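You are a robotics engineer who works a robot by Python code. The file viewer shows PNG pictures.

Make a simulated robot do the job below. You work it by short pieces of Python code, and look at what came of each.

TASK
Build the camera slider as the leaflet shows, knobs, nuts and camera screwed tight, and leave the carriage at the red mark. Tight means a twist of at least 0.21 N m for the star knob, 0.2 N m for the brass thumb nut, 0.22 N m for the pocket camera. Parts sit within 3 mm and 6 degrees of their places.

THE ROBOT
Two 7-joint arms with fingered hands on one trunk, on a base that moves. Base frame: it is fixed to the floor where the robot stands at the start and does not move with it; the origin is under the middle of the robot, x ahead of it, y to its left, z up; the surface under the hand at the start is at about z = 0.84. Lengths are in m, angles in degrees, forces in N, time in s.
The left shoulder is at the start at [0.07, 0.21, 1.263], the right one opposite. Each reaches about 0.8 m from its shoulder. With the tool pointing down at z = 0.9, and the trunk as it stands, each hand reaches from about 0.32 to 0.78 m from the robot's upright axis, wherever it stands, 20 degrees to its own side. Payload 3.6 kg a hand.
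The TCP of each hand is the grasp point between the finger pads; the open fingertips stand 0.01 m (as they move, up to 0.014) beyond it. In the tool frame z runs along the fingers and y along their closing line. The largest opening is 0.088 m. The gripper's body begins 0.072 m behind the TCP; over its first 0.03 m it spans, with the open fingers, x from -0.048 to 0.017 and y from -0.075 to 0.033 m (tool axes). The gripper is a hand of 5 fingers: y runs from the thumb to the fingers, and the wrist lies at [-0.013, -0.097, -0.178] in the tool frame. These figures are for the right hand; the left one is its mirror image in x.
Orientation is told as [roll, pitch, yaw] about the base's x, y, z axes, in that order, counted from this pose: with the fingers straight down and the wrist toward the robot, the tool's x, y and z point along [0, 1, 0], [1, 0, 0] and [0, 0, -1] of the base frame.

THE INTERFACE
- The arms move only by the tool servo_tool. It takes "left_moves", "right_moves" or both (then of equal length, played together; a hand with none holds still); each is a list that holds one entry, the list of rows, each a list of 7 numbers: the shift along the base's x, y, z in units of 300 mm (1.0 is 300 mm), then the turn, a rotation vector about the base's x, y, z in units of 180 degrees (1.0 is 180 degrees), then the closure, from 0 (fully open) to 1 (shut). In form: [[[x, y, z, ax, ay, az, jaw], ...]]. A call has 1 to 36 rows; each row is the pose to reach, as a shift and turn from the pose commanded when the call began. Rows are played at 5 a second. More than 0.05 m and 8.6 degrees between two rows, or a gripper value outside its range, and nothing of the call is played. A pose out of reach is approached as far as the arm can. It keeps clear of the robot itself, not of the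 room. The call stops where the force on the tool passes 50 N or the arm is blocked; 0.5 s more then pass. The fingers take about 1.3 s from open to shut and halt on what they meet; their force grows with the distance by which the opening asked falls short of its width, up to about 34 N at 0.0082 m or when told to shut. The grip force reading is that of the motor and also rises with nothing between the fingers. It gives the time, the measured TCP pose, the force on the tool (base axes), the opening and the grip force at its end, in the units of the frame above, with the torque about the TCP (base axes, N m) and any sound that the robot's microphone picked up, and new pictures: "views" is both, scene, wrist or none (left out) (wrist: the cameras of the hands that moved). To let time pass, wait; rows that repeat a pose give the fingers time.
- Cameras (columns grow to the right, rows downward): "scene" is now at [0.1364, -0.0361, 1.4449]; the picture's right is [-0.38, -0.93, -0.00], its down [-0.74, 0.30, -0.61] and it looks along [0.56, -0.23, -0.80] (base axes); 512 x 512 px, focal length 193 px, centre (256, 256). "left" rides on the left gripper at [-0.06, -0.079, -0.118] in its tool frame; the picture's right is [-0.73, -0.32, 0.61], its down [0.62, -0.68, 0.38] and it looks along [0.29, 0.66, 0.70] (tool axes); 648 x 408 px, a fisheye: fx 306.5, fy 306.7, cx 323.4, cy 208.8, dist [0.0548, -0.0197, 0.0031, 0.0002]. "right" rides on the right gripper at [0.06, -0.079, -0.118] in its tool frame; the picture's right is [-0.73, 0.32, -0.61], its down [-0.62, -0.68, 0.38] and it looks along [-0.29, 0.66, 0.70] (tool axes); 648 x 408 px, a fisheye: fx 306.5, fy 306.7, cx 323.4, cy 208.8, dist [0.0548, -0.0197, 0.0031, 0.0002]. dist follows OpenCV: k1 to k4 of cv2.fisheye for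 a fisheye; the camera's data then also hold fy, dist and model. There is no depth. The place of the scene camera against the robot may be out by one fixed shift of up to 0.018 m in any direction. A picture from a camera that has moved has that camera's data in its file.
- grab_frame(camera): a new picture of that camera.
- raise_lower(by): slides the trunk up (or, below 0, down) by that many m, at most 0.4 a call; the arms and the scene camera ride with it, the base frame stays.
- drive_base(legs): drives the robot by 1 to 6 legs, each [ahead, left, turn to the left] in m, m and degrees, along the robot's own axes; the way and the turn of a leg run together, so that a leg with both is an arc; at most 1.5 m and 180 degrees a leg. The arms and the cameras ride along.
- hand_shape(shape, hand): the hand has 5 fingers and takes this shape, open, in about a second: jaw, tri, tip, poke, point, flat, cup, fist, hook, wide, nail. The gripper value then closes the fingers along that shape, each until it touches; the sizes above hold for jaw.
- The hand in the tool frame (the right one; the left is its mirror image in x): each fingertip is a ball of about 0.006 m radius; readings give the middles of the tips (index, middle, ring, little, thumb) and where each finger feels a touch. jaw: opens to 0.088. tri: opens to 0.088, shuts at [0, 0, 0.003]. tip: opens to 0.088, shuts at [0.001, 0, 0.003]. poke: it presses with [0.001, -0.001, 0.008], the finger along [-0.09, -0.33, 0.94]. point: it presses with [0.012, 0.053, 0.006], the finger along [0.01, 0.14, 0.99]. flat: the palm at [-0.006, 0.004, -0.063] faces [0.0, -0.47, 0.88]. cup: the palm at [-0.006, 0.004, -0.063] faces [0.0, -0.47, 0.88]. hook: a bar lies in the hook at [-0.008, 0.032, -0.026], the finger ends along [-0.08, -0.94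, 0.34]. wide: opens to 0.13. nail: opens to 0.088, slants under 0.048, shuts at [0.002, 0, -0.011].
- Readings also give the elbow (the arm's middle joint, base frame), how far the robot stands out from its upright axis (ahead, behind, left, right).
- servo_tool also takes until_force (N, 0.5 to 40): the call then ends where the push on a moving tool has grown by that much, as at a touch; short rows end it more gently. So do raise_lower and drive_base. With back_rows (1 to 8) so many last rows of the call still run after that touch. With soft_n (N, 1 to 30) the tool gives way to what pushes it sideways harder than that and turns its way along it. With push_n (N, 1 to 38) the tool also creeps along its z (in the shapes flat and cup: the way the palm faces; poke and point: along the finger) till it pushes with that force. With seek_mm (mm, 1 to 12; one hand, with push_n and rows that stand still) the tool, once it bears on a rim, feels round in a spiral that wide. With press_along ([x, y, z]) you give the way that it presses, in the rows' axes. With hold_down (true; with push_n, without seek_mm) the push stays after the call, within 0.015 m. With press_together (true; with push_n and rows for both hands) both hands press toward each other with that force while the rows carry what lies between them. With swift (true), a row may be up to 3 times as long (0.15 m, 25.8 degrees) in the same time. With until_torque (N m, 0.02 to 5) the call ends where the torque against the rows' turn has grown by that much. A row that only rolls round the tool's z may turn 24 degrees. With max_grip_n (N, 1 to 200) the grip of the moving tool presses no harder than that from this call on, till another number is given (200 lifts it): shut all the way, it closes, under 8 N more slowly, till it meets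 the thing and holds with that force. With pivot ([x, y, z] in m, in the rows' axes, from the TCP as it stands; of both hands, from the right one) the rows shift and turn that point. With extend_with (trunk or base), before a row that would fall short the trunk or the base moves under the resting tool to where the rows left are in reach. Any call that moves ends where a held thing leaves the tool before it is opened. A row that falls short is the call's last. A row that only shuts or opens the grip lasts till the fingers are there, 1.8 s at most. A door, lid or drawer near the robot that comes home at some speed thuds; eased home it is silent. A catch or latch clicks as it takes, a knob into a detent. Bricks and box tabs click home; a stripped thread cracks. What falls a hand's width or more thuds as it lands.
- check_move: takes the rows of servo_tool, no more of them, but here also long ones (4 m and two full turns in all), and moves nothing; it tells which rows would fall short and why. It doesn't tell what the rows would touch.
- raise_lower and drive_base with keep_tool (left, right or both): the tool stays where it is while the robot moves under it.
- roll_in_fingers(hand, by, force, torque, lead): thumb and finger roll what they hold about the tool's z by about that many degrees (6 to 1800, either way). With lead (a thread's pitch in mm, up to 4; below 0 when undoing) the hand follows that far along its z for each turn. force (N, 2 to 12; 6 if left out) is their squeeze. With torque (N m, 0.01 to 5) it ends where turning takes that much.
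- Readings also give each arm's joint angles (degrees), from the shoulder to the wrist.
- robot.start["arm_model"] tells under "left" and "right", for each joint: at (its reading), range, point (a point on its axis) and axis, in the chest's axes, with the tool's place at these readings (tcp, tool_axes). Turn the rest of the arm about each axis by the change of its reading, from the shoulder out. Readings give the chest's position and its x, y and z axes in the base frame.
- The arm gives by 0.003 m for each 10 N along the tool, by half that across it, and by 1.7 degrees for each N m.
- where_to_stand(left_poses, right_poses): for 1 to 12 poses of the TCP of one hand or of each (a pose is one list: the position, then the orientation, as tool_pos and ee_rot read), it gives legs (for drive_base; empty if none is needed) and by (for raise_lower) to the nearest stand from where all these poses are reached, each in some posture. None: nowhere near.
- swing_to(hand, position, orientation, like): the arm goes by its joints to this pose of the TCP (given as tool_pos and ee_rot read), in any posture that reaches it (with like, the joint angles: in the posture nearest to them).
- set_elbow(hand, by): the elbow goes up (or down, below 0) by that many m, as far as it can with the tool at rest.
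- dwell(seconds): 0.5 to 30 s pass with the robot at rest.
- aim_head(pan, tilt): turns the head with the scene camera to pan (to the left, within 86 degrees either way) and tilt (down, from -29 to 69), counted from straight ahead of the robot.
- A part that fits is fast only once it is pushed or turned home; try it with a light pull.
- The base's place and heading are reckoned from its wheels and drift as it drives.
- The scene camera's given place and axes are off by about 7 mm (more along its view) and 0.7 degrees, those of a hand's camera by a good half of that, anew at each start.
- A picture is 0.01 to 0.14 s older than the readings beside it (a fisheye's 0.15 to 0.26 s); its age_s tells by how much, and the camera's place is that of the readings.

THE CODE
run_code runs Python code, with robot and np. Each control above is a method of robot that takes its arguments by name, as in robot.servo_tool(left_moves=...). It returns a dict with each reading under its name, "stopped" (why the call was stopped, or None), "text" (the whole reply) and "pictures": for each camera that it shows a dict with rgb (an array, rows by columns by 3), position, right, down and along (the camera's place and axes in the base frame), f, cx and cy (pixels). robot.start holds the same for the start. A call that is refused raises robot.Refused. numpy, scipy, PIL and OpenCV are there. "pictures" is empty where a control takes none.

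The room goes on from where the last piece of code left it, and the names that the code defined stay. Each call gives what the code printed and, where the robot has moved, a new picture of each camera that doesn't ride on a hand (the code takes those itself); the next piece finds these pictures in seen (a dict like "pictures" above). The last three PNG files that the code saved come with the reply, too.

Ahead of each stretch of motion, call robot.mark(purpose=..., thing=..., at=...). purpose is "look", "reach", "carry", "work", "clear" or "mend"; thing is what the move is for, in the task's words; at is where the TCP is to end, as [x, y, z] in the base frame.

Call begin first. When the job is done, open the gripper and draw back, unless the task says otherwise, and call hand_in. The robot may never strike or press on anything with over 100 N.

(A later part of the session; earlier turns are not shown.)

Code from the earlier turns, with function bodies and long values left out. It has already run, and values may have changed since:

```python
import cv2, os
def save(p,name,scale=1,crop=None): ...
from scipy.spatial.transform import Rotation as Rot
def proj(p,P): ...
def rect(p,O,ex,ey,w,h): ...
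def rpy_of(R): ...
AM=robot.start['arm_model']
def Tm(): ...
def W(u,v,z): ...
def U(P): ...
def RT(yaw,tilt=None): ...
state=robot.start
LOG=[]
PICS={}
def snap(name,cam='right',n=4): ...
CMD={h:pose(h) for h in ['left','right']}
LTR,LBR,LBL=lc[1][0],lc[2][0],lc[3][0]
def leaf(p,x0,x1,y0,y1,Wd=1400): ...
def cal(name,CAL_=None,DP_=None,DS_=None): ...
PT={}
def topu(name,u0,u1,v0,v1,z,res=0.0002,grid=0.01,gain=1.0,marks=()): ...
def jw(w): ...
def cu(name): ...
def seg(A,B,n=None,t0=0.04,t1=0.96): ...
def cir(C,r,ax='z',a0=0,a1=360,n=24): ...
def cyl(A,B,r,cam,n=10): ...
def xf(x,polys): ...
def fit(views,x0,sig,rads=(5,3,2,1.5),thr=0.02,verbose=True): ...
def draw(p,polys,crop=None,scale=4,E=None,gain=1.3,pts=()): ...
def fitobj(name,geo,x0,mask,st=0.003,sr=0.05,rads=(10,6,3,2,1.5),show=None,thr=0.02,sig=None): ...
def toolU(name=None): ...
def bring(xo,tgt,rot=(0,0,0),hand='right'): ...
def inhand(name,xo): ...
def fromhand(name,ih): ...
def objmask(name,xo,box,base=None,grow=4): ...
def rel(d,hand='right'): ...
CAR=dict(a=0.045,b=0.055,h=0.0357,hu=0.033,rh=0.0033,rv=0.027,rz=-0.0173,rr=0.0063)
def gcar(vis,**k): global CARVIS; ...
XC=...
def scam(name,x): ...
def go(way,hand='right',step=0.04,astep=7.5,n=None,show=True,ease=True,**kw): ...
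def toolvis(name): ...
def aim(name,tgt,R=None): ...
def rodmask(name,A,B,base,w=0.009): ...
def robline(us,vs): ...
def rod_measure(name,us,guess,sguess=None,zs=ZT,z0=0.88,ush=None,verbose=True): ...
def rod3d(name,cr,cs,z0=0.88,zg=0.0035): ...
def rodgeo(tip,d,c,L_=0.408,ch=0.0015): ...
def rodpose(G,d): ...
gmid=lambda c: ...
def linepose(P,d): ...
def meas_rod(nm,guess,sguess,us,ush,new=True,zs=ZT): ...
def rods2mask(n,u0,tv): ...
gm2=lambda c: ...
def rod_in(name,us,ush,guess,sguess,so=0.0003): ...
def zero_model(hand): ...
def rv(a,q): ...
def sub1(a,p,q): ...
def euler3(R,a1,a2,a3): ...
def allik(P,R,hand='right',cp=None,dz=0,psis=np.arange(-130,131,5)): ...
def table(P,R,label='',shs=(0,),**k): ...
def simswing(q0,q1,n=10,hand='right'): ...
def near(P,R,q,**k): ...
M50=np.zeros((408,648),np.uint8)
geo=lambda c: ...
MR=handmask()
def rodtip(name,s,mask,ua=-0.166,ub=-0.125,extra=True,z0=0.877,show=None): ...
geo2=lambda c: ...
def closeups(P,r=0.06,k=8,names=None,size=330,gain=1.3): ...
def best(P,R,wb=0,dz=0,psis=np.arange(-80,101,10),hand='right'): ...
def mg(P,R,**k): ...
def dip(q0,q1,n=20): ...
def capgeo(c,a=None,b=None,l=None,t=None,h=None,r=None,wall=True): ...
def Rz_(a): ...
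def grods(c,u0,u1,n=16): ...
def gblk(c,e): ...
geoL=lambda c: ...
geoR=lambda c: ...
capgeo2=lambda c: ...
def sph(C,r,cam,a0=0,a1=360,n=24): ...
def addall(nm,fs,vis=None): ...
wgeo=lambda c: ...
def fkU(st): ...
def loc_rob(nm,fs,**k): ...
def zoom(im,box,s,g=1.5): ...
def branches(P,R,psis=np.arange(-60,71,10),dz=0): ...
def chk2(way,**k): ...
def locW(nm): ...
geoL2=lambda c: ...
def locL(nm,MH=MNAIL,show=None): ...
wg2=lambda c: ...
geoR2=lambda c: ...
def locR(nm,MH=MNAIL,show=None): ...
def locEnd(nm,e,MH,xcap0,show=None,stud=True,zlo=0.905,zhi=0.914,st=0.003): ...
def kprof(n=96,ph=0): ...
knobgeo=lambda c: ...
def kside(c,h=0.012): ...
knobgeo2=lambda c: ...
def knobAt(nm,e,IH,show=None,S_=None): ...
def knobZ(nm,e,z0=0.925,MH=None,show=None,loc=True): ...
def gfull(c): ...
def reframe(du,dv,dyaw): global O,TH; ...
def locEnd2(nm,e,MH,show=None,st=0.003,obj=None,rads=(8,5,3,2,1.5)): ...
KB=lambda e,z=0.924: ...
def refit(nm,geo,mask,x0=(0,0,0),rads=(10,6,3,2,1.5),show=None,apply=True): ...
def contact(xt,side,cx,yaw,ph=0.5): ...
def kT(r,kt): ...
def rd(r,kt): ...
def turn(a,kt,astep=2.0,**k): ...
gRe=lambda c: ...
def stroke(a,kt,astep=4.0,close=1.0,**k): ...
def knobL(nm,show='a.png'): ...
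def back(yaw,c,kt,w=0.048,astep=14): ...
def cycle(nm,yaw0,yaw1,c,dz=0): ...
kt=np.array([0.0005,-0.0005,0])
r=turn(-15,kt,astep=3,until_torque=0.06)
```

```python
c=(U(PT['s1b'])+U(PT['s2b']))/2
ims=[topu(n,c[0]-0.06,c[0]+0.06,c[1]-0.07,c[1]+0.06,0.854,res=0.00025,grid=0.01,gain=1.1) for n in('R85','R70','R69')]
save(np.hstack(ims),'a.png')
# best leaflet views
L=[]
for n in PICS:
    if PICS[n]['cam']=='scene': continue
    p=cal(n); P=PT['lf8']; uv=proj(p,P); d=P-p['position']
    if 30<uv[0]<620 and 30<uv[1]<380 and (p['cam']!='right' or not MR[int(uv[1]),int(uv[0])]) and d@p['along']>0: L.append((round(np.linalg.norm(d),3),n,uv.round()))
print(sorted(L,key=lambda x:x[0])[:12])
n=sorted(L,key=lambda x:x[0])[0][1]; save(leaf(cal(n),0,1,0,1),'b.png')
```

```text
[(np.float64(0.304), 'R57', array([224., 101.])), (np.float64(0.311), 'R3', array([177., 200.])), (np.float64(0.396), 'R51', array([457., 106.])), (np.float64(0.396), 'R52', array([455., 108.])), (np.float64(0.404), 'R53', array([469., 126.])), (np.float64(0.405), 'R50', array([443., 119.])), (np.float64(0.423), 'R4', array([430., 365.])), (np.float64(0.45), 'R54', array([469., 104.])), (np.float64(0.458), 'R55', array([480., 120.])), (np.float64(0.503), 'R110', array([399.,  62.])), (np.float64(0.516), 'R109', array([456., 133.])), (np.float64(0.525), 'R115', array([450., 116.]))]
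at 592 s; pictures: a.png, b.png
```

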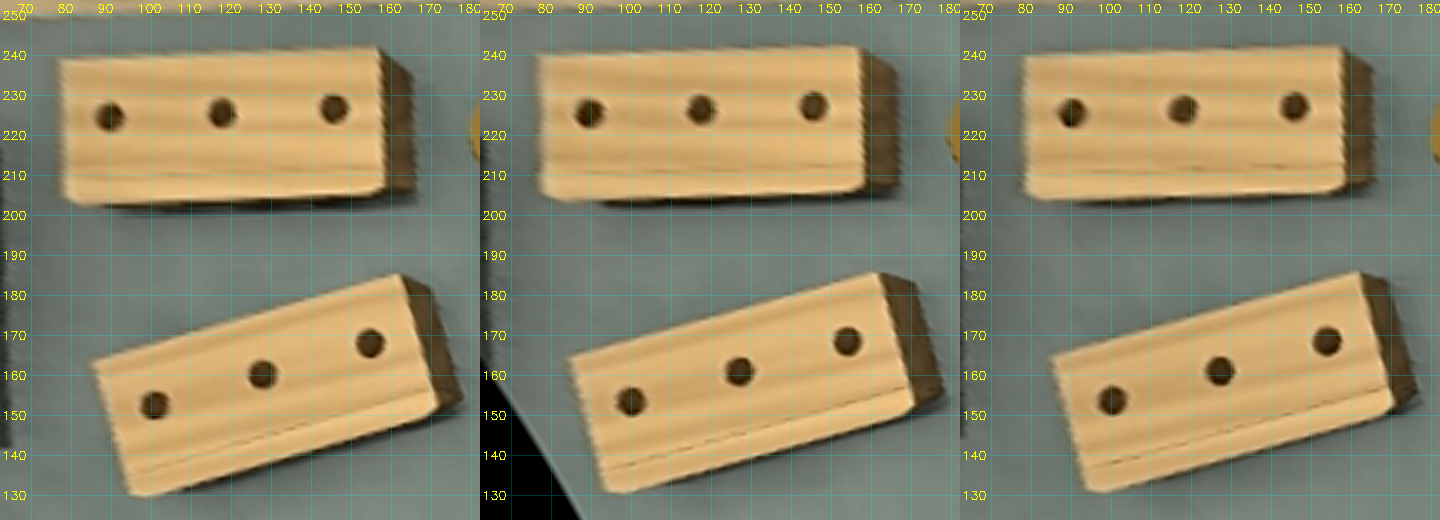

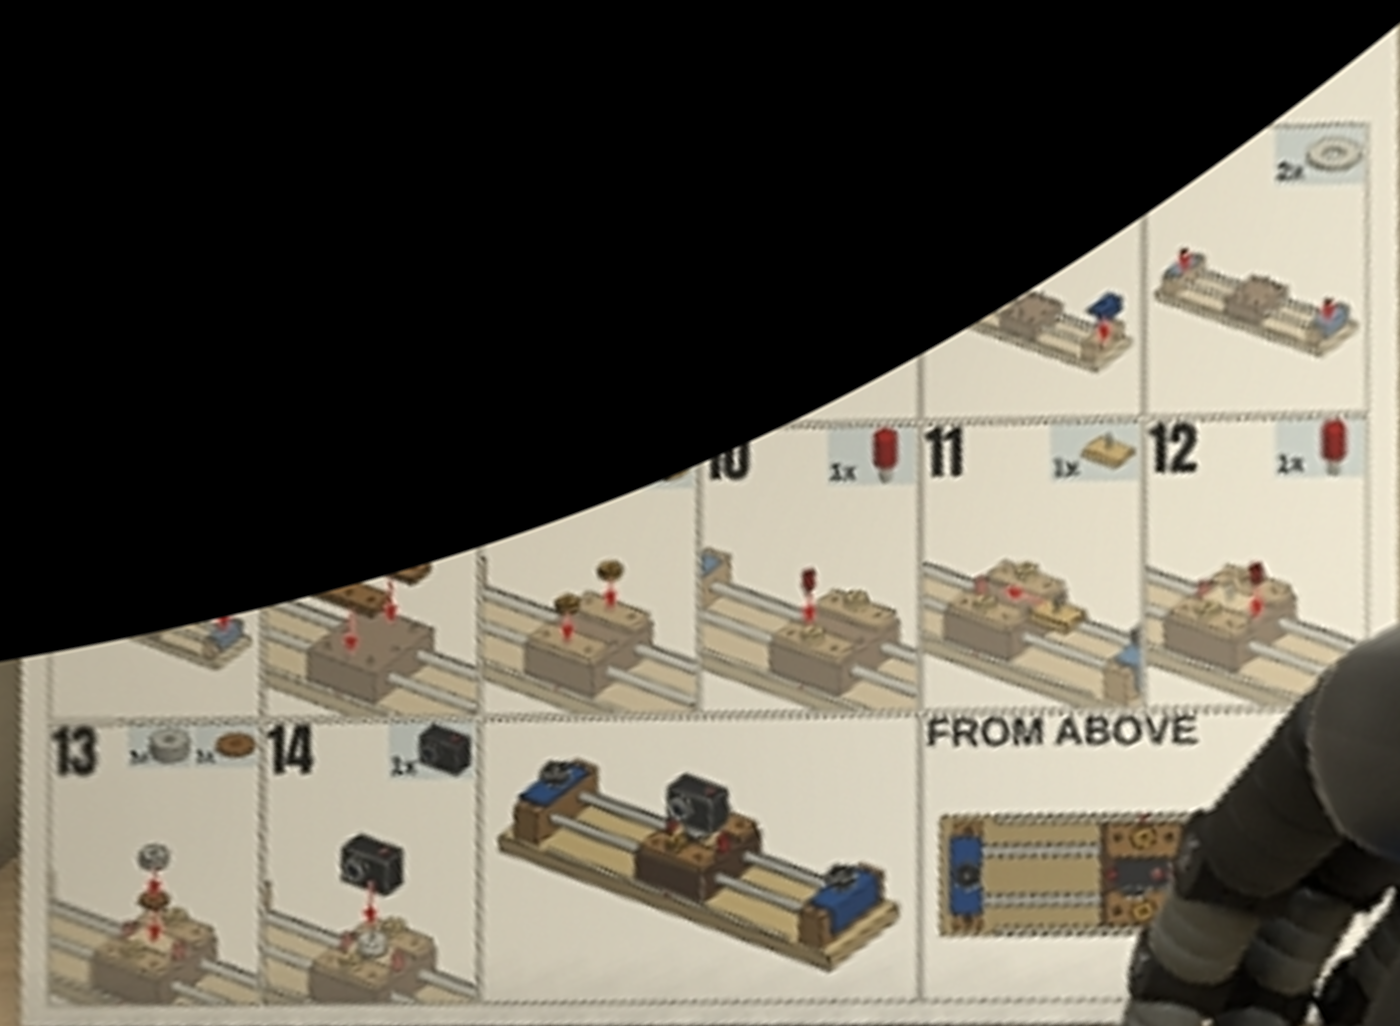

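```python
S1=U(PT['s1b']); S2=U(PT['s2b']); print(S1,S2)
for y in (15,-75,105): table(W(S1[0],S1[1],0.855),RT(y),'s1 pick yaw %d'%y)
for y in (180,90,-90): table(W(-0.058,-0.04,0.91),RT(y),'near place yaw %d'%y)
for y in (2,92): table(W(S2[0],S2[1],0.855),RT(y),'s2 pick yaw %d'%y)
for y in (0,90): table(W(-0.058,0.04,0.91),RT(y),'far place yaw %d'%y)
print(np.array(AM['right']['range']).tolist())
```

```text
[0.127  0.161  0.8539] [0.1176 0.2264 0.854 ]
s1 pick yaw 15
   sh0 N psi -115..45 best 25 mg 34 [  56.   55. -111.  100.    3.  -47.  105.] [0.37 0.03 1.24]
s1 pick yaw -75
   sh0 N psi 45..55 best 50 mg 3 [  75.   26. -134.   81.   68.  -75.  169.] [0.21 0.09 1.26]
   sh0 F psi 45..60 best 55 mg 9 [  77.   23. -138.   81. -108.   72.  -10.] [0.2  0.09 1.27]
s1 pick yaw 105
   sh0 N psi -50..35 best 10 mg 38 [ 48.  52. -88.  72. 123. -43. -94.] [0.36 0.02 1.22]
   sh0 F psi -50..50 best 20 mg 43 [  57.   52. -104.   72.  -45.   38.   80.] [0.35 0.04 1.24]
near place yaw 180
   sh0 N psi 10..70 best 45 mg 25 [  75.   17. -122.   89.  119.  -55. -104.] [0.16 0.08 1.26]
   sh0 F psi 10..70 best 45 mg 25 [  75.   17. -122.   89.  -61.   55.   76.] [0.16 0.08 1.26]
near place yaw 90
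   sh0 N psi -65..65 best -5 mg 28 [ 20.  38. -66. 116.  35. -51.  -2.] [ 0.33 -0.05  1.12]
   sh0 F psi -65..-15 best -30 mg 16 [   0.   26.  -41.  116. -146.   64.  156.] [ 0.31 -0.14  1.07]
   sh0 F psi 10..35 best 20 mg 13 [  47.   41.  -98.  116. -151.   40. -156.] [0.31 0.03 1.18]
near place yaw -90
   sh0 N psi 80..90 best 85 mg 7 [  85.  -14. -140.   86.  108.  -73. -157.] [0.02 0.03 1.31]
   sh0 F psi 80..90 best 85 mg 7 [  85.  -14. -140.   86.  -72.   73.   23.] [0.02 0.03 1.31]
s2 pick yaw 2
   sh0 N psi -120..50 best 25 mg 33 [  60.   47. -110.   87.   15.  -48.  107.] [0.33 0.05 1.23]
s2 pick yaw 92
   sh0 N psi -70..30 best 5 mg 37 [ 48.  45. -83.  57. 124. -44. -89.] [0.33 0.03 1.2 ]
   sh0 F psi -70..50 best 20 mg 43 [  58.   45. -103.   57.  -37.   38.   83.] [0.32 0.05 1.23]
far place yaw 0
   sh0 N psi -80..-60 best -70 mg 9 [-14. -13. -24. 108. -41. -72.  41.] [ 0.15 -0.28  1.06]
   sh0 N psi 75..80 best 75 mg 4 [  83.    5. -140.  108.   37.  -77.  152.] [0.1  0.08 1.3 ]
   sh0 F psi -80..-60 best -70 mg 9 [ -14.  -13.  -24.  108.  139.   72. -139.] [ 0.15 -0.28  1.06]
   sh0 F psi 75..80 best 75 mg 4 [  83.    5. -140.  108. -143.   77.  -28.] [0.1  0.08 1.3 ]
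far place yaw 90
   sh0 N psi -60..60 best 5 mg 39 [ 41.  42. -81. 105.  51. -40.  -5.] [0.32 0.02 1.17]
   sh0 F psi -60..-5 best -30 mg 20 [  12.   28.  -41.  105. -134.   61.  151.] [ 0.3  -0.08  1.09]
   sh0 F psi 25..45 best 35 mg 21 [  71.   38. -119.  105. -140.   22. -151.] [0.27 0.08 1.26]
[[-66.0, 170.0], [-23.0, 147.0], [-147.0, 147.0], [2.0, 144.0], [-164.0, 164.0], [-81.0, 81.0], [-172.0, 172.0]]
at 592 s; pictures: none, as the robot has not moved
```

```python
def face(nm,P0,e1,e2,w,h,res=0.00005,gain=1.6):
    im=rect(cal(nm),W(*P0),Tm()@np.array(e1)*res,Tm()@np.array(e2)*res,int(w/res),int(h/res)); return (255*(im/255.)**(1/gain)).astype(np.uint8)
a=np.radians(15.5); eu=np.array([np.cos(a),np.sin(a),0]); ev=np.array([-np.sin(a),np.cos(a),0])
ims=[]
for nm in('R85','R70','R71','R75'):
    P0=np.r_[S1[:2],0.860]+0.04*eu-0.03*ev; im=face(nm,P0,ev,[0,0,-1],0.05,0.022,res=0.00008); 
    for k in range(0,6): cv2.line(im,(int(k*0.01/0.00008),0),(int(k*0.01/0.00008),8),(0,255,255),1)
    for z in(0.8445,0.854): r_=int((0.860-z)/0.00008); cv2.line(im,(0,r_),(30,r_),(0,255,255),1)
    ims.append(im)
save(np.vstack([np.hstack(ims[:2]),np.hstack(ims[2:])]),'a.png')
save(closeups(np.array([0.345,0.40,0.855]),r=0.05,k=8),'b.png')
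```

```text
at 592 s; pictures: a.png, b.png
```

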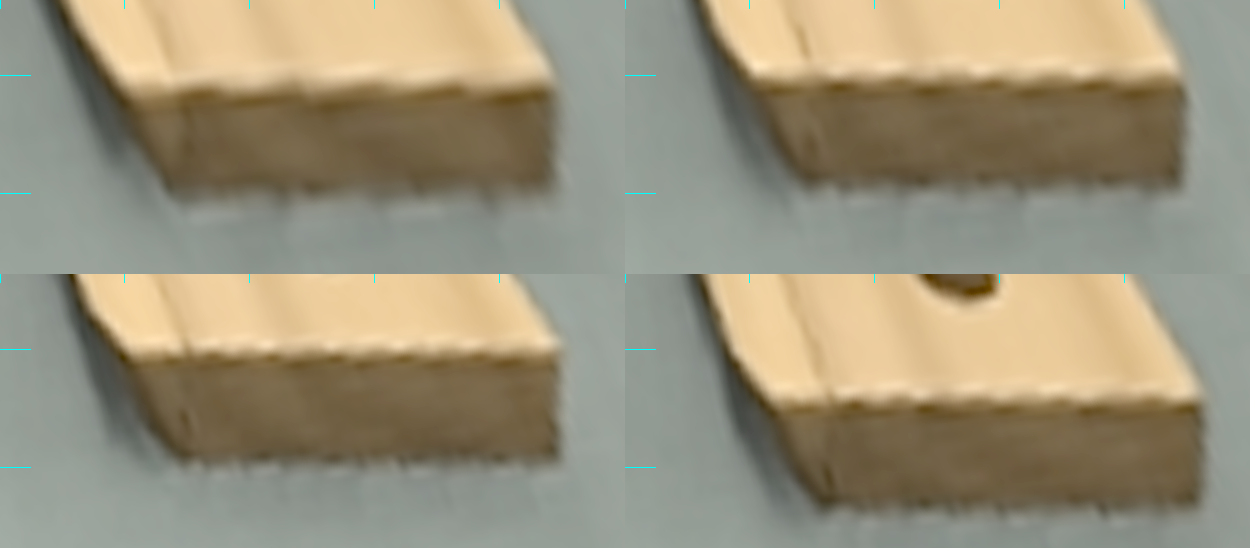

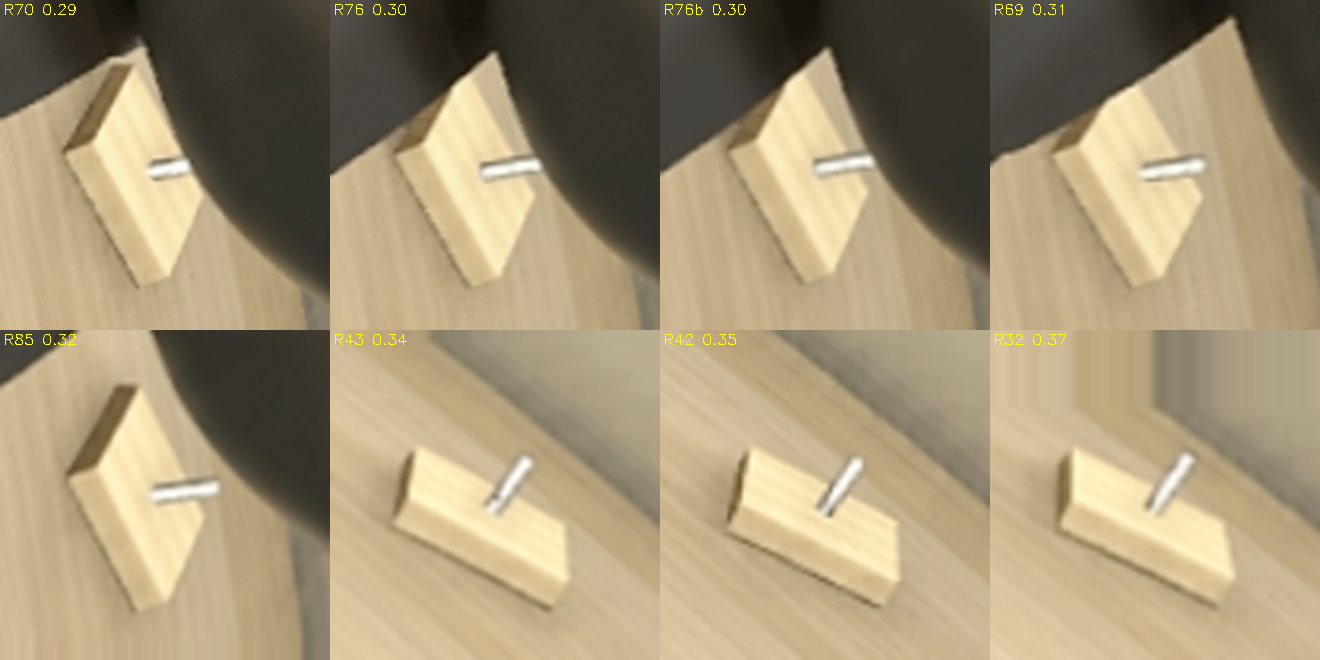

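```python
print('leaflet',U(LBL),U(LBR),U(LTR)); print('prop',U(PT['cap2']))
save(topu('R108',0.0,0.2,0.12,0.3,0.8526,res=0.0003,grid=0.02),'a.png')
Rg=RT(92+2); tg=S2+[0,-0.004,0]; tg[2]=0.895
way=[(W(0.02,0.13,0.97),RT(85),jw(0.075)),(W(tg[0],tg[1],0.93),Rg,0.0),(W(*tg),Rg,0.0,0.02)]
chk2(way+[(W(tg[0],tg[1],0.855),Rg,0.0),(W(tg[0],tg[1],0.95),Rg,0.0),(W(-0.058,0.04,0.95),RT(90),0.0),(W(-0.058,0.04,0.905),RT(90),0.0)],step=0.05)
```

```text
leaflet [-0.2722  0.2766  0.8561] [0.1354 0.2833 0.8484] [0.1347 0.4332 1.1072]
prop [0.0342 0.1829 0.8807]
20 every row is in reach
at 592 s; pictures: scene, a.png
```

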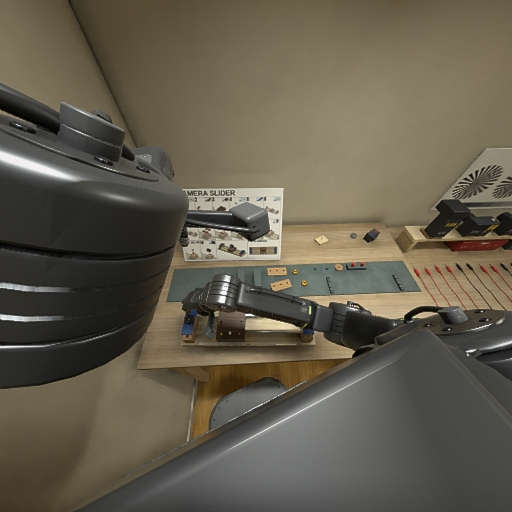

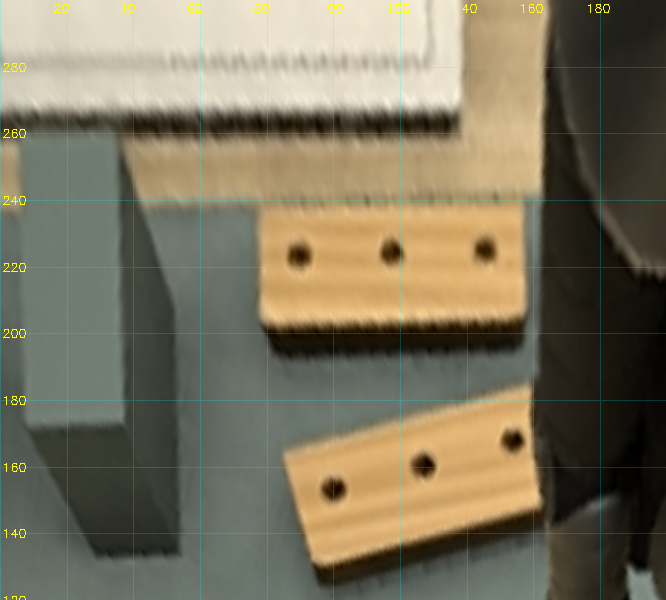

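```python
robot.mark(purpose='reach',thing='wooden strip (far)',at=[float(x) for x in W(tg[0],tg[1],0.855)])
tg[2]=0.885; way[-1]=(W(*tg),Rg,0.0,0.02)
go(way); robot.dwell(seconds=0.5); snap('R136')
ZS=0.8526
def stripgeo(c,L=0.04,B=0.015,LP=0.0215,H=0.008,rh=0.0034):
    G=[seg((-L,B,0),(L,B,0),24),seg((-L+0.005,-LP,0),(L-0.005,-LP,0),24),seg((-L,-0.017,0),(-L,B,0),12),seg((L,-0.017,0),(L,B,0),12)]+[cir((x,0,0),rh,n=14) for x in(-0.028,0,0.028)]
    if c[0]>L: G.append(seg((L,-0.014,-H),(L,B,-H),12))
    if c[0]<-L: G.append(seg((-L,-0.014,-H),(-L,B,-H),12))
    if c[1]>B: G.append(seg((-L,B,-H),(L,B,-H),24))
    return G
p=cu('R136'); x0=np.r_[S2[:2],ZS,0,0,np.radians(1.8)]
xs=fitobj('R136',stripgeo,x0,MR,sig=[0.003,0.003,0.001,0.003,0.003,0.05],rads=(6,4,2,1.5),show='a.png')
save(zoom(p['rgb'],(0,0,648,408),1.7,1.2),'b.png')
```

```text
t 595.4 stopped: None
  right uvz [0.1175 0.2239 0.8858] rot [-0.1  0.1 93.9] F(uvz) [0.1 0.1 0.3] T [-0.05  0.01  0.03] w 0.083 gf 0.1 q [28.9, 42.1, -39.6, 66.2, 89.4, -61.4, -77.4]
   right joints allow a turn about the tool's z of : [140.0, -40.0]
  err mm [-0.1  1.5  0.8] deg [ 0.11 -0.09 -0.11] chest z 1.3574 elbow [ 0.3376 -0.0084  1.1601]
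fit n 103 med|e| 0.11 inl 0.95
 obj mm [116.7  225.96 855.9 ] deg [-0.02  0.06  1.64] sd [0.13 0.1  0.26] [0.16 0.15 0.12]
at 596 s; pictures: scene, a.png, b.png
```

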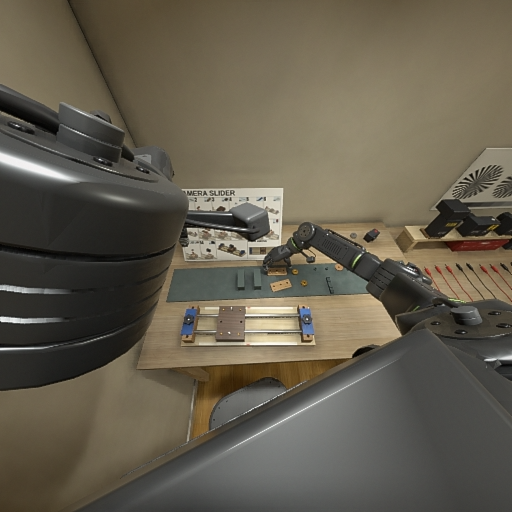

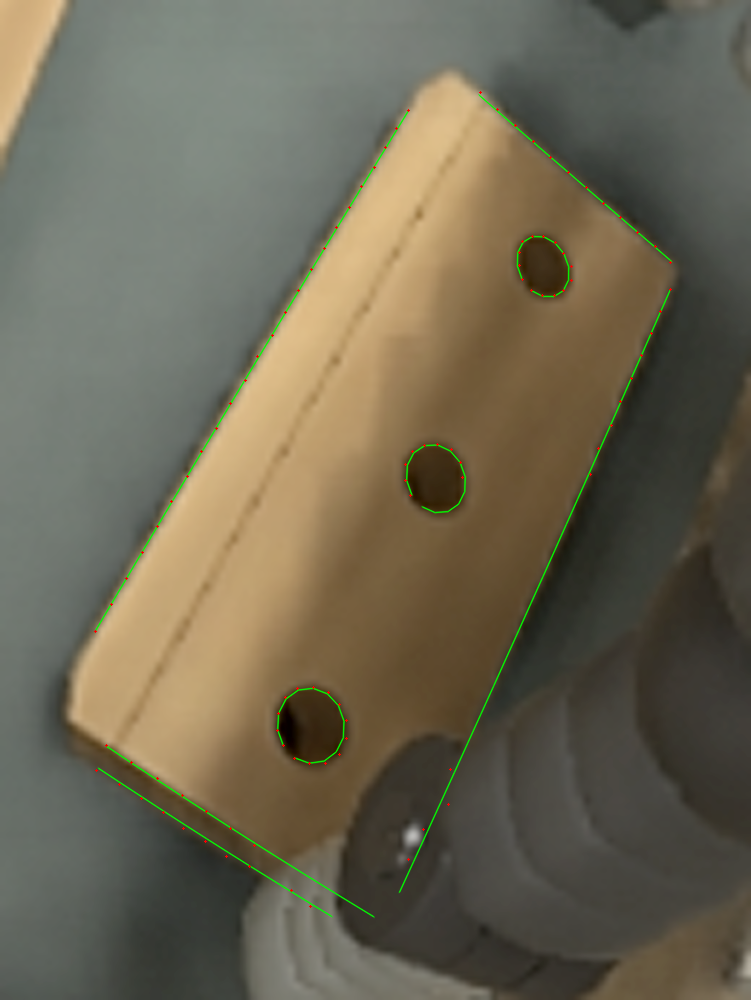

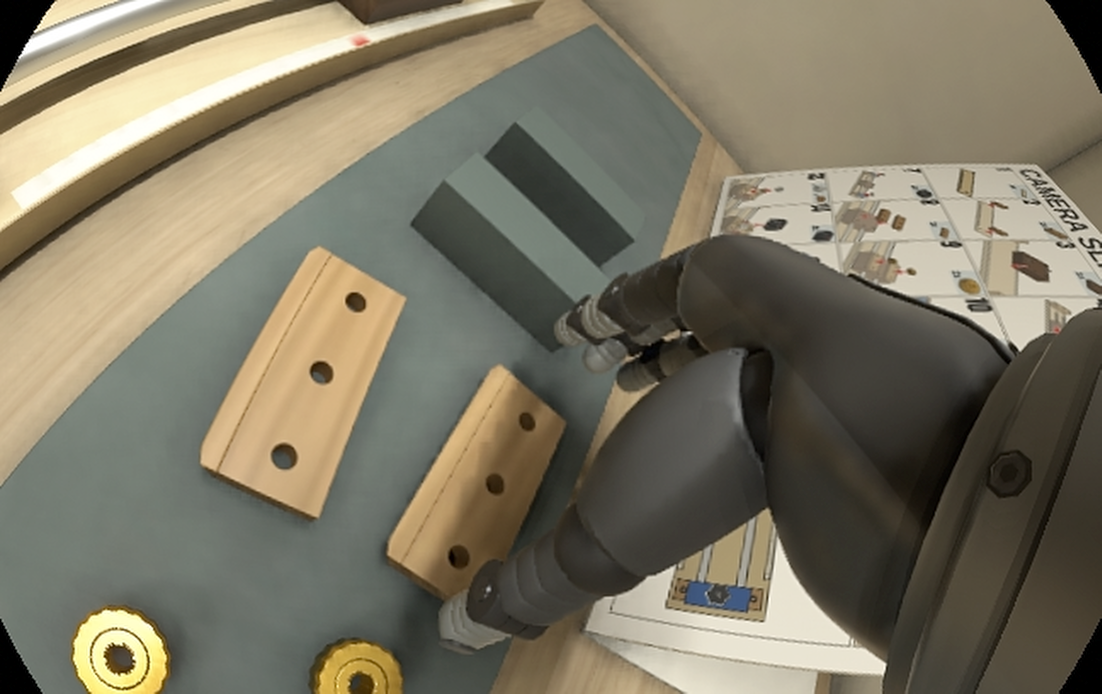

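```python
print(state['right_fingertips']); 
for l in LOG:
    if l['right_grip_width']>0.079: print(l['t'],l['right_shape'],l['right_grip_width'],np.round(np.array(l['right_fingertips'])[[0,1,2,4]]*1000,1).tolist())
x1=fitobj('R136',stripgeo,np.r_[S1[:2],ZS,0,0,np.radians(15.5)],MR,sig=[0.003,0.003,0.003,0.003,0.003,0.05],rads=(6,4,2,1.5))
p=cu('R136')
def g2(x,c):
    o=[]
    for k in(0,1):
        xx=np.r_[x[4*k:4*k+3],0,0,x[4*k+3]]; R=Rot.from_rotvec(xx[3:]).as_matrix(); o+=xf(xx,stripgeo(R.T@(c-xx[:3]),*x[8:13]))
    return o
x,sd,E=fit([(lambda x:p,g2,MR)],np.r_[xs[[0,1,2,5]],x1[[0,1,2,5]],0.04,0.015,0.0215,0.008,0.0034],[0.003,0.003,0.003,0.05]*2+[0.001]*5,rads=(3,2,1.5)); print(x*1000,sd*1000)
```

```text
[[0.0048, 0.0506, 0.0024], [-0.0095, 0.05, 0.0028], [-0.0227, 0.0501, 0.0003], [-0.0358, 0.0479, -0.0155], [-0.0002, -0.0508, 0.0007]]
2.4 jaw 0.0875 [[5.3, 49.1, 2.3], [-9.3, 49.8, 2.9], [-22.4, 50.6, 0.0], [-0.2, -50.3, 1.8]]
4.6 jaw 0.0875 [[5.3, 49.1, 2.3], [-9.3, 49.8, 2.9], [-22.4, 50.6, 0.0], [-0.2, -50.3, 1.8]]
7.1 jaw 0.0876 [[5.3, 49.1, 2.3], [-9.3, 49.8, 2.9], [-22.4, 50.6, 0.0], [-0.2, -50.3, 1.8]]
10.5 jaw 0.0876 [[5.3, 49.1, 2.3], [-9.3, 49.8, 2.9], [-22.4, 50.6, 0.0], [-0.2, -50.3, 1.8]]
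47.6 wide 0.1244 [[4.7, 66.9, -10.6], [-10.1, 67.1, -7.9], [-22.9, 67.5, -10.4], [-0.3, -67.9, -9.5]]
51.6 wide 0.1132 [[5.2, 62.5, -5.5], [-8.9, 63.0, -4.4], [-23.0, 63.0, -8.3], [0.5, -62.2, -6.4]]
54.8 wide 0.1068 [[4.4, 58.3, -3.0], [-9.6, 59.4, -1.8], [-23.9, 59.3, -4.9], [0.3, -59.8, -3.8]]
56.5 wide 0.0841 [[4.6, 50.9, 0.1], [-10.6, 50.3, 3.0], [-22.9, 49.1, 0.4], [1.4, -49.0, 1.3]]
57.9 wide 0.0849 [[4.6, 50.9, 0.1], [-9.4, 49.9, 3.0], [-22.9, 49.1, 0.4], [0.0, -49.3, 1.3]]
61.9 wide 0.085 [[4.6, 50.7, 0.7], [-9.2, 49.7, 3.0], [-22.9, 49.1, 0.4], [-0.2, -48.9, 0.4]]
63.7 wide 0.085 [[4.6, 50.7, 0.7], [-9.2, 49.7, 3.0], [-22.9, 49.1, 0.4], [-0.2, -48.9, 0.4]]
65.5 wide 0.1094 [[5.0, 61.1, -5.1], [-9.0, 60.9, -3.2], [-22.8, 61.9, -7.4], [-0.3, -61.7, -4.6]]
69.0 wide 0.0898 [[5.1, 47.0, 3.1], [-9.3, 52.9, 1.7], [-22.8, 52.0, -0.9], [0.5, -51.9, 1.5]]
69.9 jaw 0.0821 [[5.5, 46.4, 4.1], [-9.8, 50.0, 2.5], [-22.6, 50.0, -0.3], [-0.1, -50.1, 0.4]]
245.5 nail 0.0818 [[1.2, 47.6, 2.5], [-7.0, -2.9, -40.2], [-21.3, -5.9, -46.6], [-0.2, -48.5, 2.4]]
447.7 jaw 0.0793 [[5.4, 48.1, 2.1], [-9.9, 43.8, 4.3], [-22.8, 43.6, 2.1], [0.5, -49.9, 1.6]]
477.8 tip 0.0817 [[-0.1, 48.6, 2.0], [-8.7, -3.2, -38.1], [-20.8, -5.3, -44.1], [0.1, -50.1, 1.1]]
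567.7 jaw 0.0805 [[4.9, 46.9, 2.5], [-9.1, 45.2, 3.6], [-22.9, 40.7, 2.0], [-0.4, -50.2, 1.2]]
595.4 jaw 0.083 [[4.8, 50.6, 2.4], [-9.5, 50.0, 2.8], [-22.7, 50.1, 0.3], [-0.2, -50.8, 0.7]]
fit n 126 med|e| 0.15 inl 0.98
 obj mm [126.18 160.55 855.85] deg [-0.03  0.06 15.56] sd [0.08 0.04 0.19] [0.17 0.15 0.09]
fit n 231 med|e| 0.09 inl 0.97
[116.778  225.9452 856.1162  28.1749 126.2089 160.623  856.0168 271.6833  39.9666  14.8544  21.5244   8.5984   3.5486] [0.1918 0.1535 0.3594 1.9946 0.1663 0.0554 0.3464 1.4931 0.1012 0.0806 0.0802 0.3558 0.0369]
at 596 s; pictures: none, as the robot has not moved
```

```python
def stripgeo(c,L=0.04,B=0.0149,LP=0.0215,H=0.0085,rh=0.00355):
    G=[seg((-L,B,0),(L,B,0),24),seg((-L+0.005,-LP,0),(L-0.005,-LP,0),24),seg((-L,-0.017,0),(-L,B,0),12),seg((L,-0.017,0),(L,B,0),12)]+[cir((x,0,0),rh,n=14) for x in(-0.028,0,0.028)]
    if c[0]>L: G.append(seg((L,-0.014,-H),(L,B,-H),12))
    if c[0]<-L: G.append(seg((-L,-0.014,-H),(-L,B,-H),12))
    if c[1]>B: G.append(seg((-L,B,-H),(L,B,-H),24))
    return G
xs=np.r_[x[0:3],0,0,x[3]]; XS1=np.r_[x[4:7],0,0,x[7]]
Rg=RT(91.6); tg=xs[:3]-(Tm().T@Rg)@np.array([-0.0015,0,0.001]); pos,Rc=aim('R136',tg,Rg); print(U(pos))
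go([(pos+[0,0,0.006],Rc,None,0.012)],show=False)
r=go([(pos+[0,0,-0.004],Rc,None,0.002)],until_force=2.0)
robot.dwell(seconds=0.5); snap('R137')
xs=fitobj('R137',stripgeo,xs,MR,sig=[0.003,0.003,0.003,0.003,0.003,0.05],rads=(6,4,2,1.5),show='a.png')
t,R=toolvis('R137'); print('strip in tool',R.T@(xs[:3]-t)*1000,state['right_fingertips'])
```

```text
[0.1181 0.2247 0.8558]
t 598.9 stopped: stopped in row 5 (right hand): the force on the tool changed by as much as was asked; the commanded pose now lies on the row's line, as far along as the tool got
  right uvz [0.1177 0.2251 0.8555] rot [ 0.1 -0.2 91.8] F(uvz) [-0.3 -0.4  1. ] T [-0.01 -0.   -0.02] w 0.083 gf 0.1 q [29.1, 38.1, -39.1, 58.2, 89.5, -59.4, -81.8]
   right joints allow a turn about the tool's z of : [150.0, -40.0]
   stopped in row 5 (right hand) : the force on the tool changed by as much as was asked; the commanded pose now lies on the row's line, as far along as the tool got
  (CMD reset to measured)
  err mm [-0.4  0.4  3.7] deg [-0.09  0.13  0.04] chest z 1.3574 elbow [ 0.3169 -0.0107  1.1503]
fit n 54 med|e| 0.13 inl 1.00
 obj mm [117.57 227.17 855.78] deg [-0.01 -0.06  1.73] sd [0.16 0.13 0.32] [0.17 0.16 0.15]
strip in tool [-2.0287 -0.4217  0.1019] [[0.0048, 0.0506, 0.0024], [-0.0095, 0.05, 0.0028], [-0.0227, 0.0501, 0.0003], [-0.0358, 0.0479, -0.0155], [-0.0002, -0.0508, 0.0007]]
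at 599 s; pictures: scene, a.png
```

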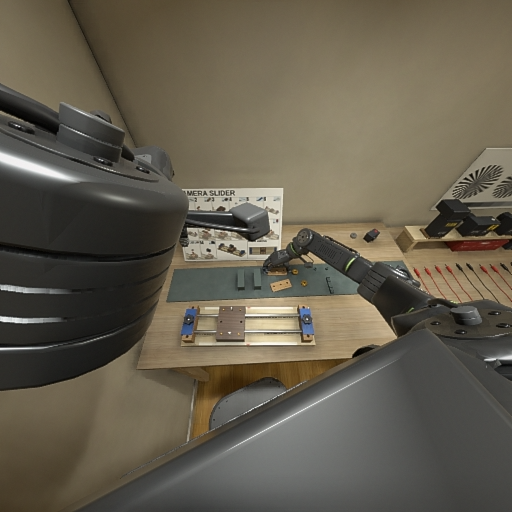

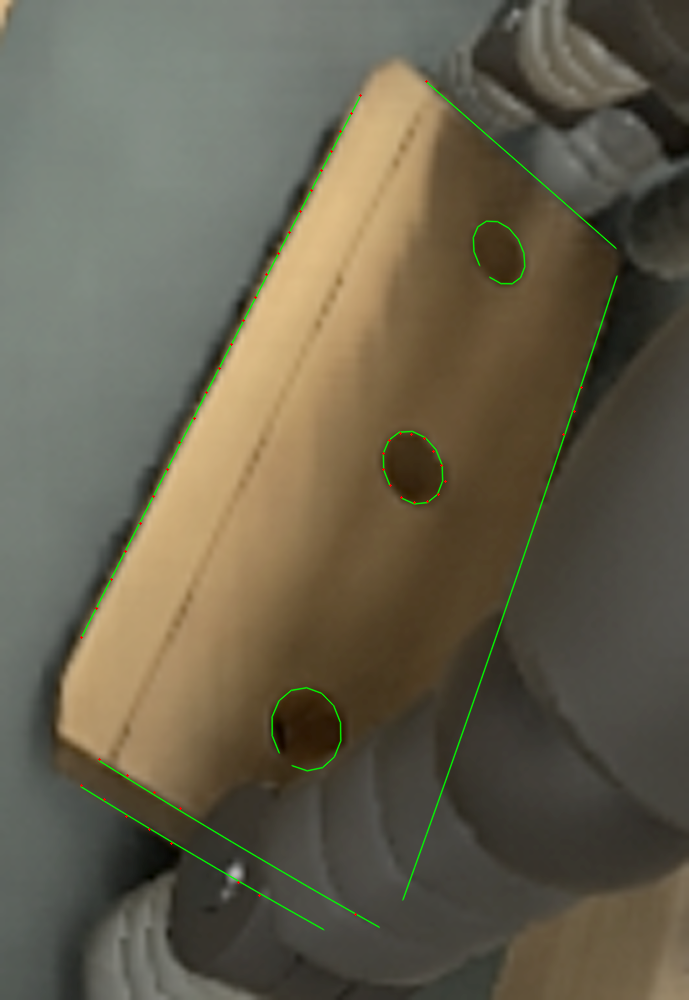

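```python
Rc=Rot.from_rotvec(Tm()@np.radians([0,1.2,0])).as_matrix()@CMD['right'][1]
go([(rel([0.0003,0,-0.0007]),Rc,0.0)],show=False,ease=False)
r=go([(None,None,1.0)],max_grip_n=7); print(r['right_fingertips'])
snap('R138')
xs=fitobj('R138',stripgeo,xs,MR,sig=[0.003,0.003,0.003,0.02,0.02,0.05],rads=(6,4,2,1.5),show='a.png',thr=0.008)
t,R=toolvis('R138'); print('strip in tool',R.T@(xs[:3]-t)*1000); IH=inhand('R138',xs)
print(XC)
```

```text
t 601.0 stopped: None
  right uvz [0.1177 0.2245 0.8542] rot [ 0.1 -1.1 91.8] F(uvz) [0.7 0.1 1. ] T [-0.01  0.07  0.01] w 0.0766 gf 6.5 q [28.7, 38.1, -38.5, 57.8, 90.6, -59.6, -83.0]
   left_mean force : [-0.03, -0.06, 0.02]
   right_mean force : [-0.3, -0.11, 0.43]
   right_touch : [[0.0056, 0.0425, 0.0016], [-0.0096, 0.0432, 0.0034], None, None, [-0.0006, -0.0381, 0.0024]]
   right joints allow a turn about the tool's z of : [150.0, -30.0]
  err mm [-0.3 -0.5 -0.6] deg [-0.03 -0.3   0.  ] chest z 1.3574 elbow [ 0.3203 -0.0119  1.1496]
[[0.004, 0.0462, 0.003], [-0.0093, 0.0463, 0.0027], [-0.0238, 0.0411, 0.0006], [-0.0356, 0.041, -0.0124], [0.0005, -0.0417, 0.0038]]
fit n 57 med|e| 0.12 inl 0.93
 obj mm [117.09 226.97 854.8 ] deg [0.27 0.   2.33] sd [0.3  0.21 0.48] [0.58 0.51 0.22]
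strip in tool [-1.9623  0.9415  0.666 ]
[-0.002   0.0006  0.8953  0.0018 -0.001   0.0077]
at 601 s; pictures: scene, a.png
```

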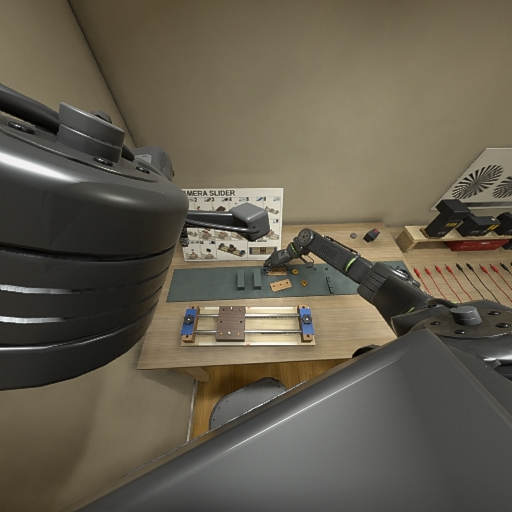

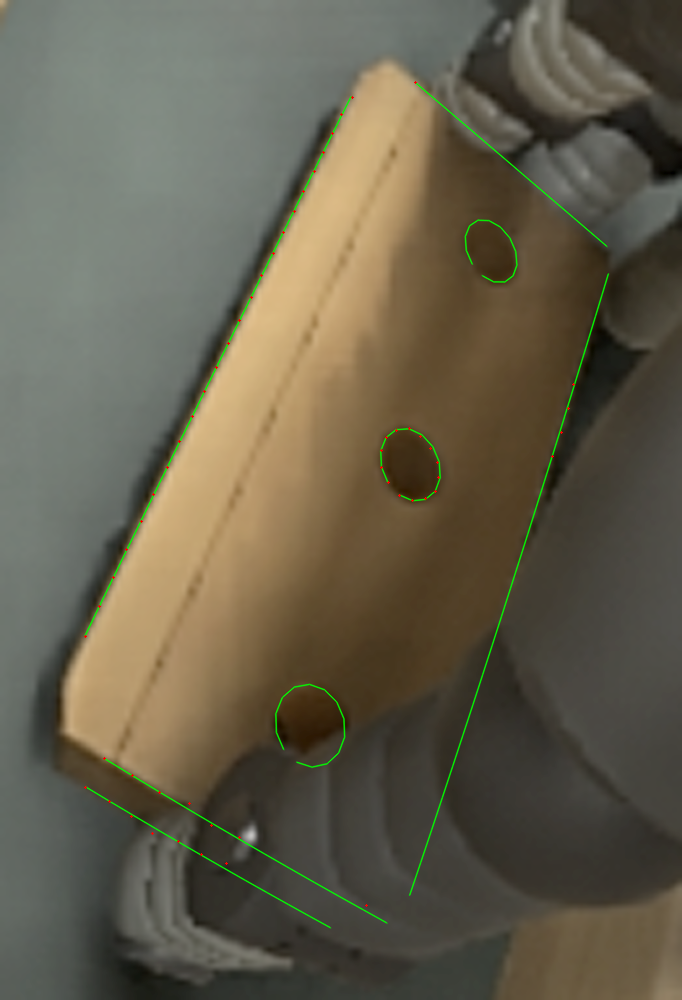

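```python
robot.mark(purpose='carry',thing='wooden strip (far)',at=[float(x) for x in W(-0.058,0.04,0.905)])
pos,Rc=bring(xs,[-0.058,0.04,0.942])
go([(rel([0,0,0.012]),None,None,0.006),(rel([-0.005,-0.015,0.07]),None,None,0.03),(pos+Tm()@np.array([0.02,0.02,0.008]),Rc,None),(pos,Rc,None,0.02)])
robot.dwell(seconds=0.6); snap('R139'); p=cu('R139')
xs=fromhand('R139',IH); XC=np.array([-0.058,0,0.8955,0,0,0]); print(CAR)
save(draw(p,xf(xs,stripgeo([0.1,-0.1,0.1]))+xf(XC,gcar((1,-1))(p['position']-XC[:3])),crop=(60,60,460,408),scale=2.8,gain=1.3),'a.png')
```

```text
t 604.4 stopped: None
  right uvz [-0.0578  0.038   0.9419] rot [ 0.1 -1.5 89.4] F(uvz) [0.  0.2 0.1] T [-0.01 -0.    0.02] w 0.0758 gf 7.2 q [18.4, 35.6, -48.8, 111.4, 49.0, -58.3, -19.2]
   right_touch : [[0.0052, 0.042, 0.0021], [-0.0083, 0.0418, 0.0034], None, None, [0.0004, -0.0378, 0.0008]]
   right joints allow a turn about the tool's z of : [90.0, -190.0]
  err mm [-0.7 -0.1 -0.1] deg [ 0.23  0.1  -0.07] chest z 1.3586 elbow [ 0.3186 -0.0545  1.1165]
{'a': 0.045, 'b': 0.055, 'h': 0.0357, 'hu': 0.033, 'rh': 0.0033, 'rv': 0.027, 'rz': -0.0173, 'rr': 0.0063}
at 605 s; pictures: scene, a.png
```

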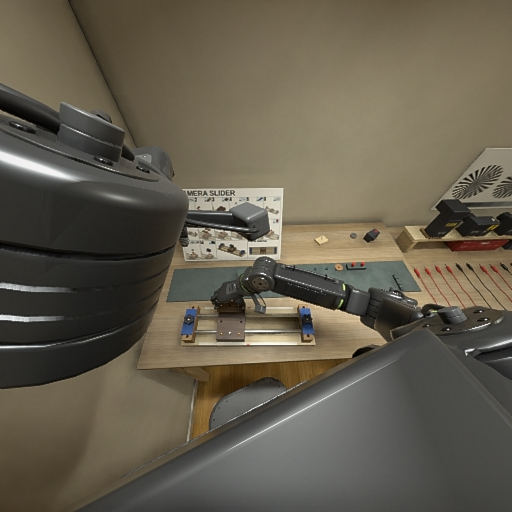

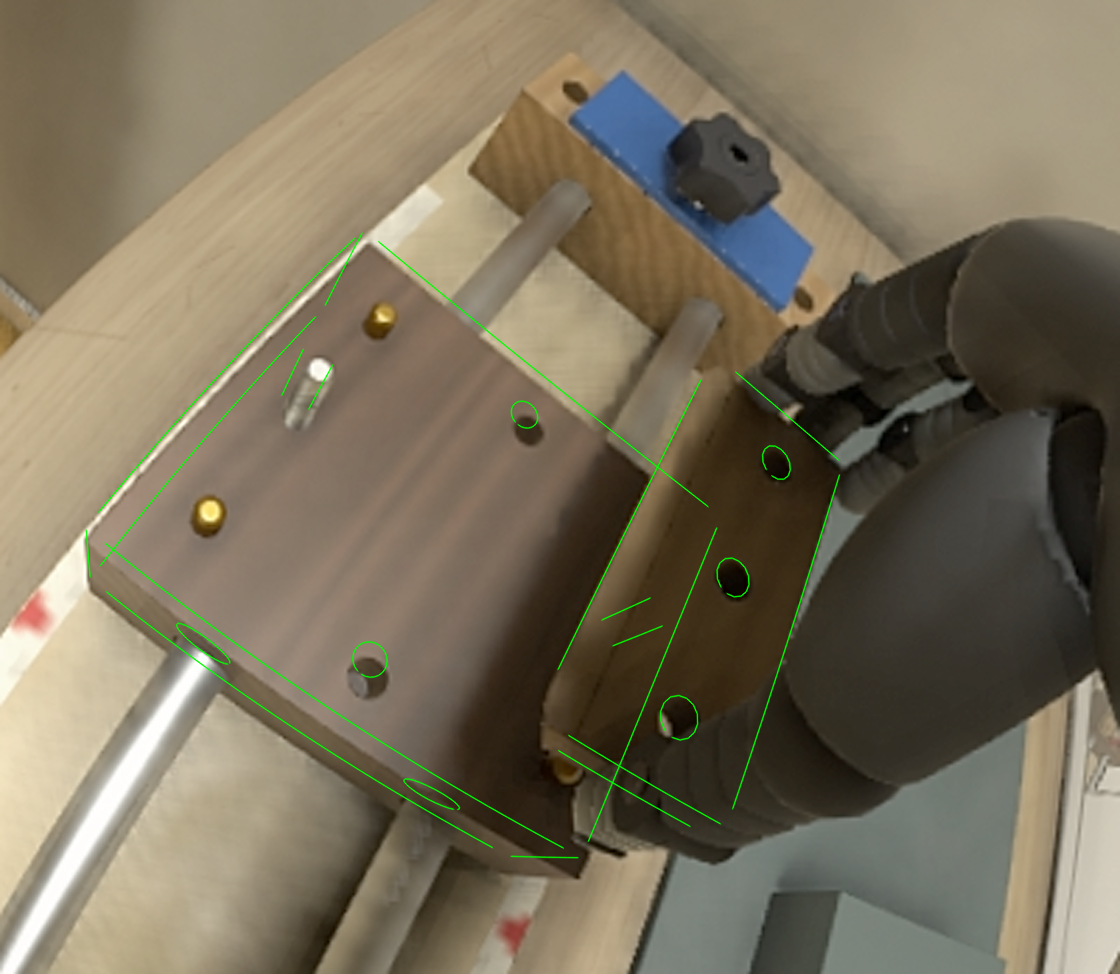

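```python
SB=([-0.04,0.04],[-0.0215,0.015],[0,-0.0085])
def cartop(c,sides=(-1,1)):
    a=0.045;b=0.055
    G=[seg((-a,-b,0),(a,-b,0),24),seg((-a,b,0),(a,b,0),20),seg((-a,-b,0),(-a,b,0),30),seg((a,-b,0),(a,b,0),30)]+[cir((s*0.033,0,0),0.0033,n=16) for s in(-1,1)]
    if c[0]>a+0.02: G+=[seg((a,-b,-0.0357),(a,b,-0.0357),24)]
    if c[0]<-a-0.02: G+=[seg((-a,-b,-0.0357),(-a,b,-0.0357),24)]
    for s in sides: G+=cyl((0,s*0.04,0.003),(0,s*0.04,0.019),0.003,c,8)
    return G
M=objmask('R139',xs,SB,MR,2)
XC=fitobj('R139',lambda c:cartop(c,(-1,)),np.array([-0.054,0,0.8955,0,0,0]),M,sig=[0.003,0.003,0.003,0.01,0.01,0.03],rads=(8,5,3,2,1.5),thr=0.01,show='a.png')
xs=fitobj('R139',stripgeo,xs,MR,sig=[0.001,0.001,0.001,0.02,0.02,0.03],rads=(3,2,1.5),thr=0.006)
def relC(x,xc):
    Rc=Rot.from_rotvec(xc[3:]); return np.r_[Rc.inv().apply(x[:3]-xc[:3])*1000,np.degrees((Rc.inv()*Rot.from_rotvec(x[3:])).as_rotvec())]
print('strip rel carriage',relC(xs,XC))
p=cu('R139'); G=xf(XC,[cir((0,-0.04,0.021),0.002)]+[cir((u_,v_,0.0),0.003) for u_ in(-0.028,0,0.028) for v_ in(-0.04,0.04)])+xf(xs,stripgeo([0.1,-0.1,0.1]))
save(draw(p,G,crop=(110,150,380,380),scale=4.5,gain=1.8),'b.png')
```

```text
fit n 137 med|e| 0.12 inl 0.91
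 obj mm [-54.7    2.04 896.18] deg [ 0.18 -0.07 -1.23] sd [0.06 0.05 0.17] [0.22 0.12 0.08]
fit n 62 med|e| 0.17 inl 0.89
 obj mm [-56.56  39.19 941.69] deg [ 0.55 -0.45 -0.16] sd [0.24 0.19 0.4 ] [0.49 0.46 0.21]
strip rel carriage [-2.6075 37.2429 45.3937  0.3759 -0.3733  1.0687]
at 605 s; pictures: a.png, b.png
```

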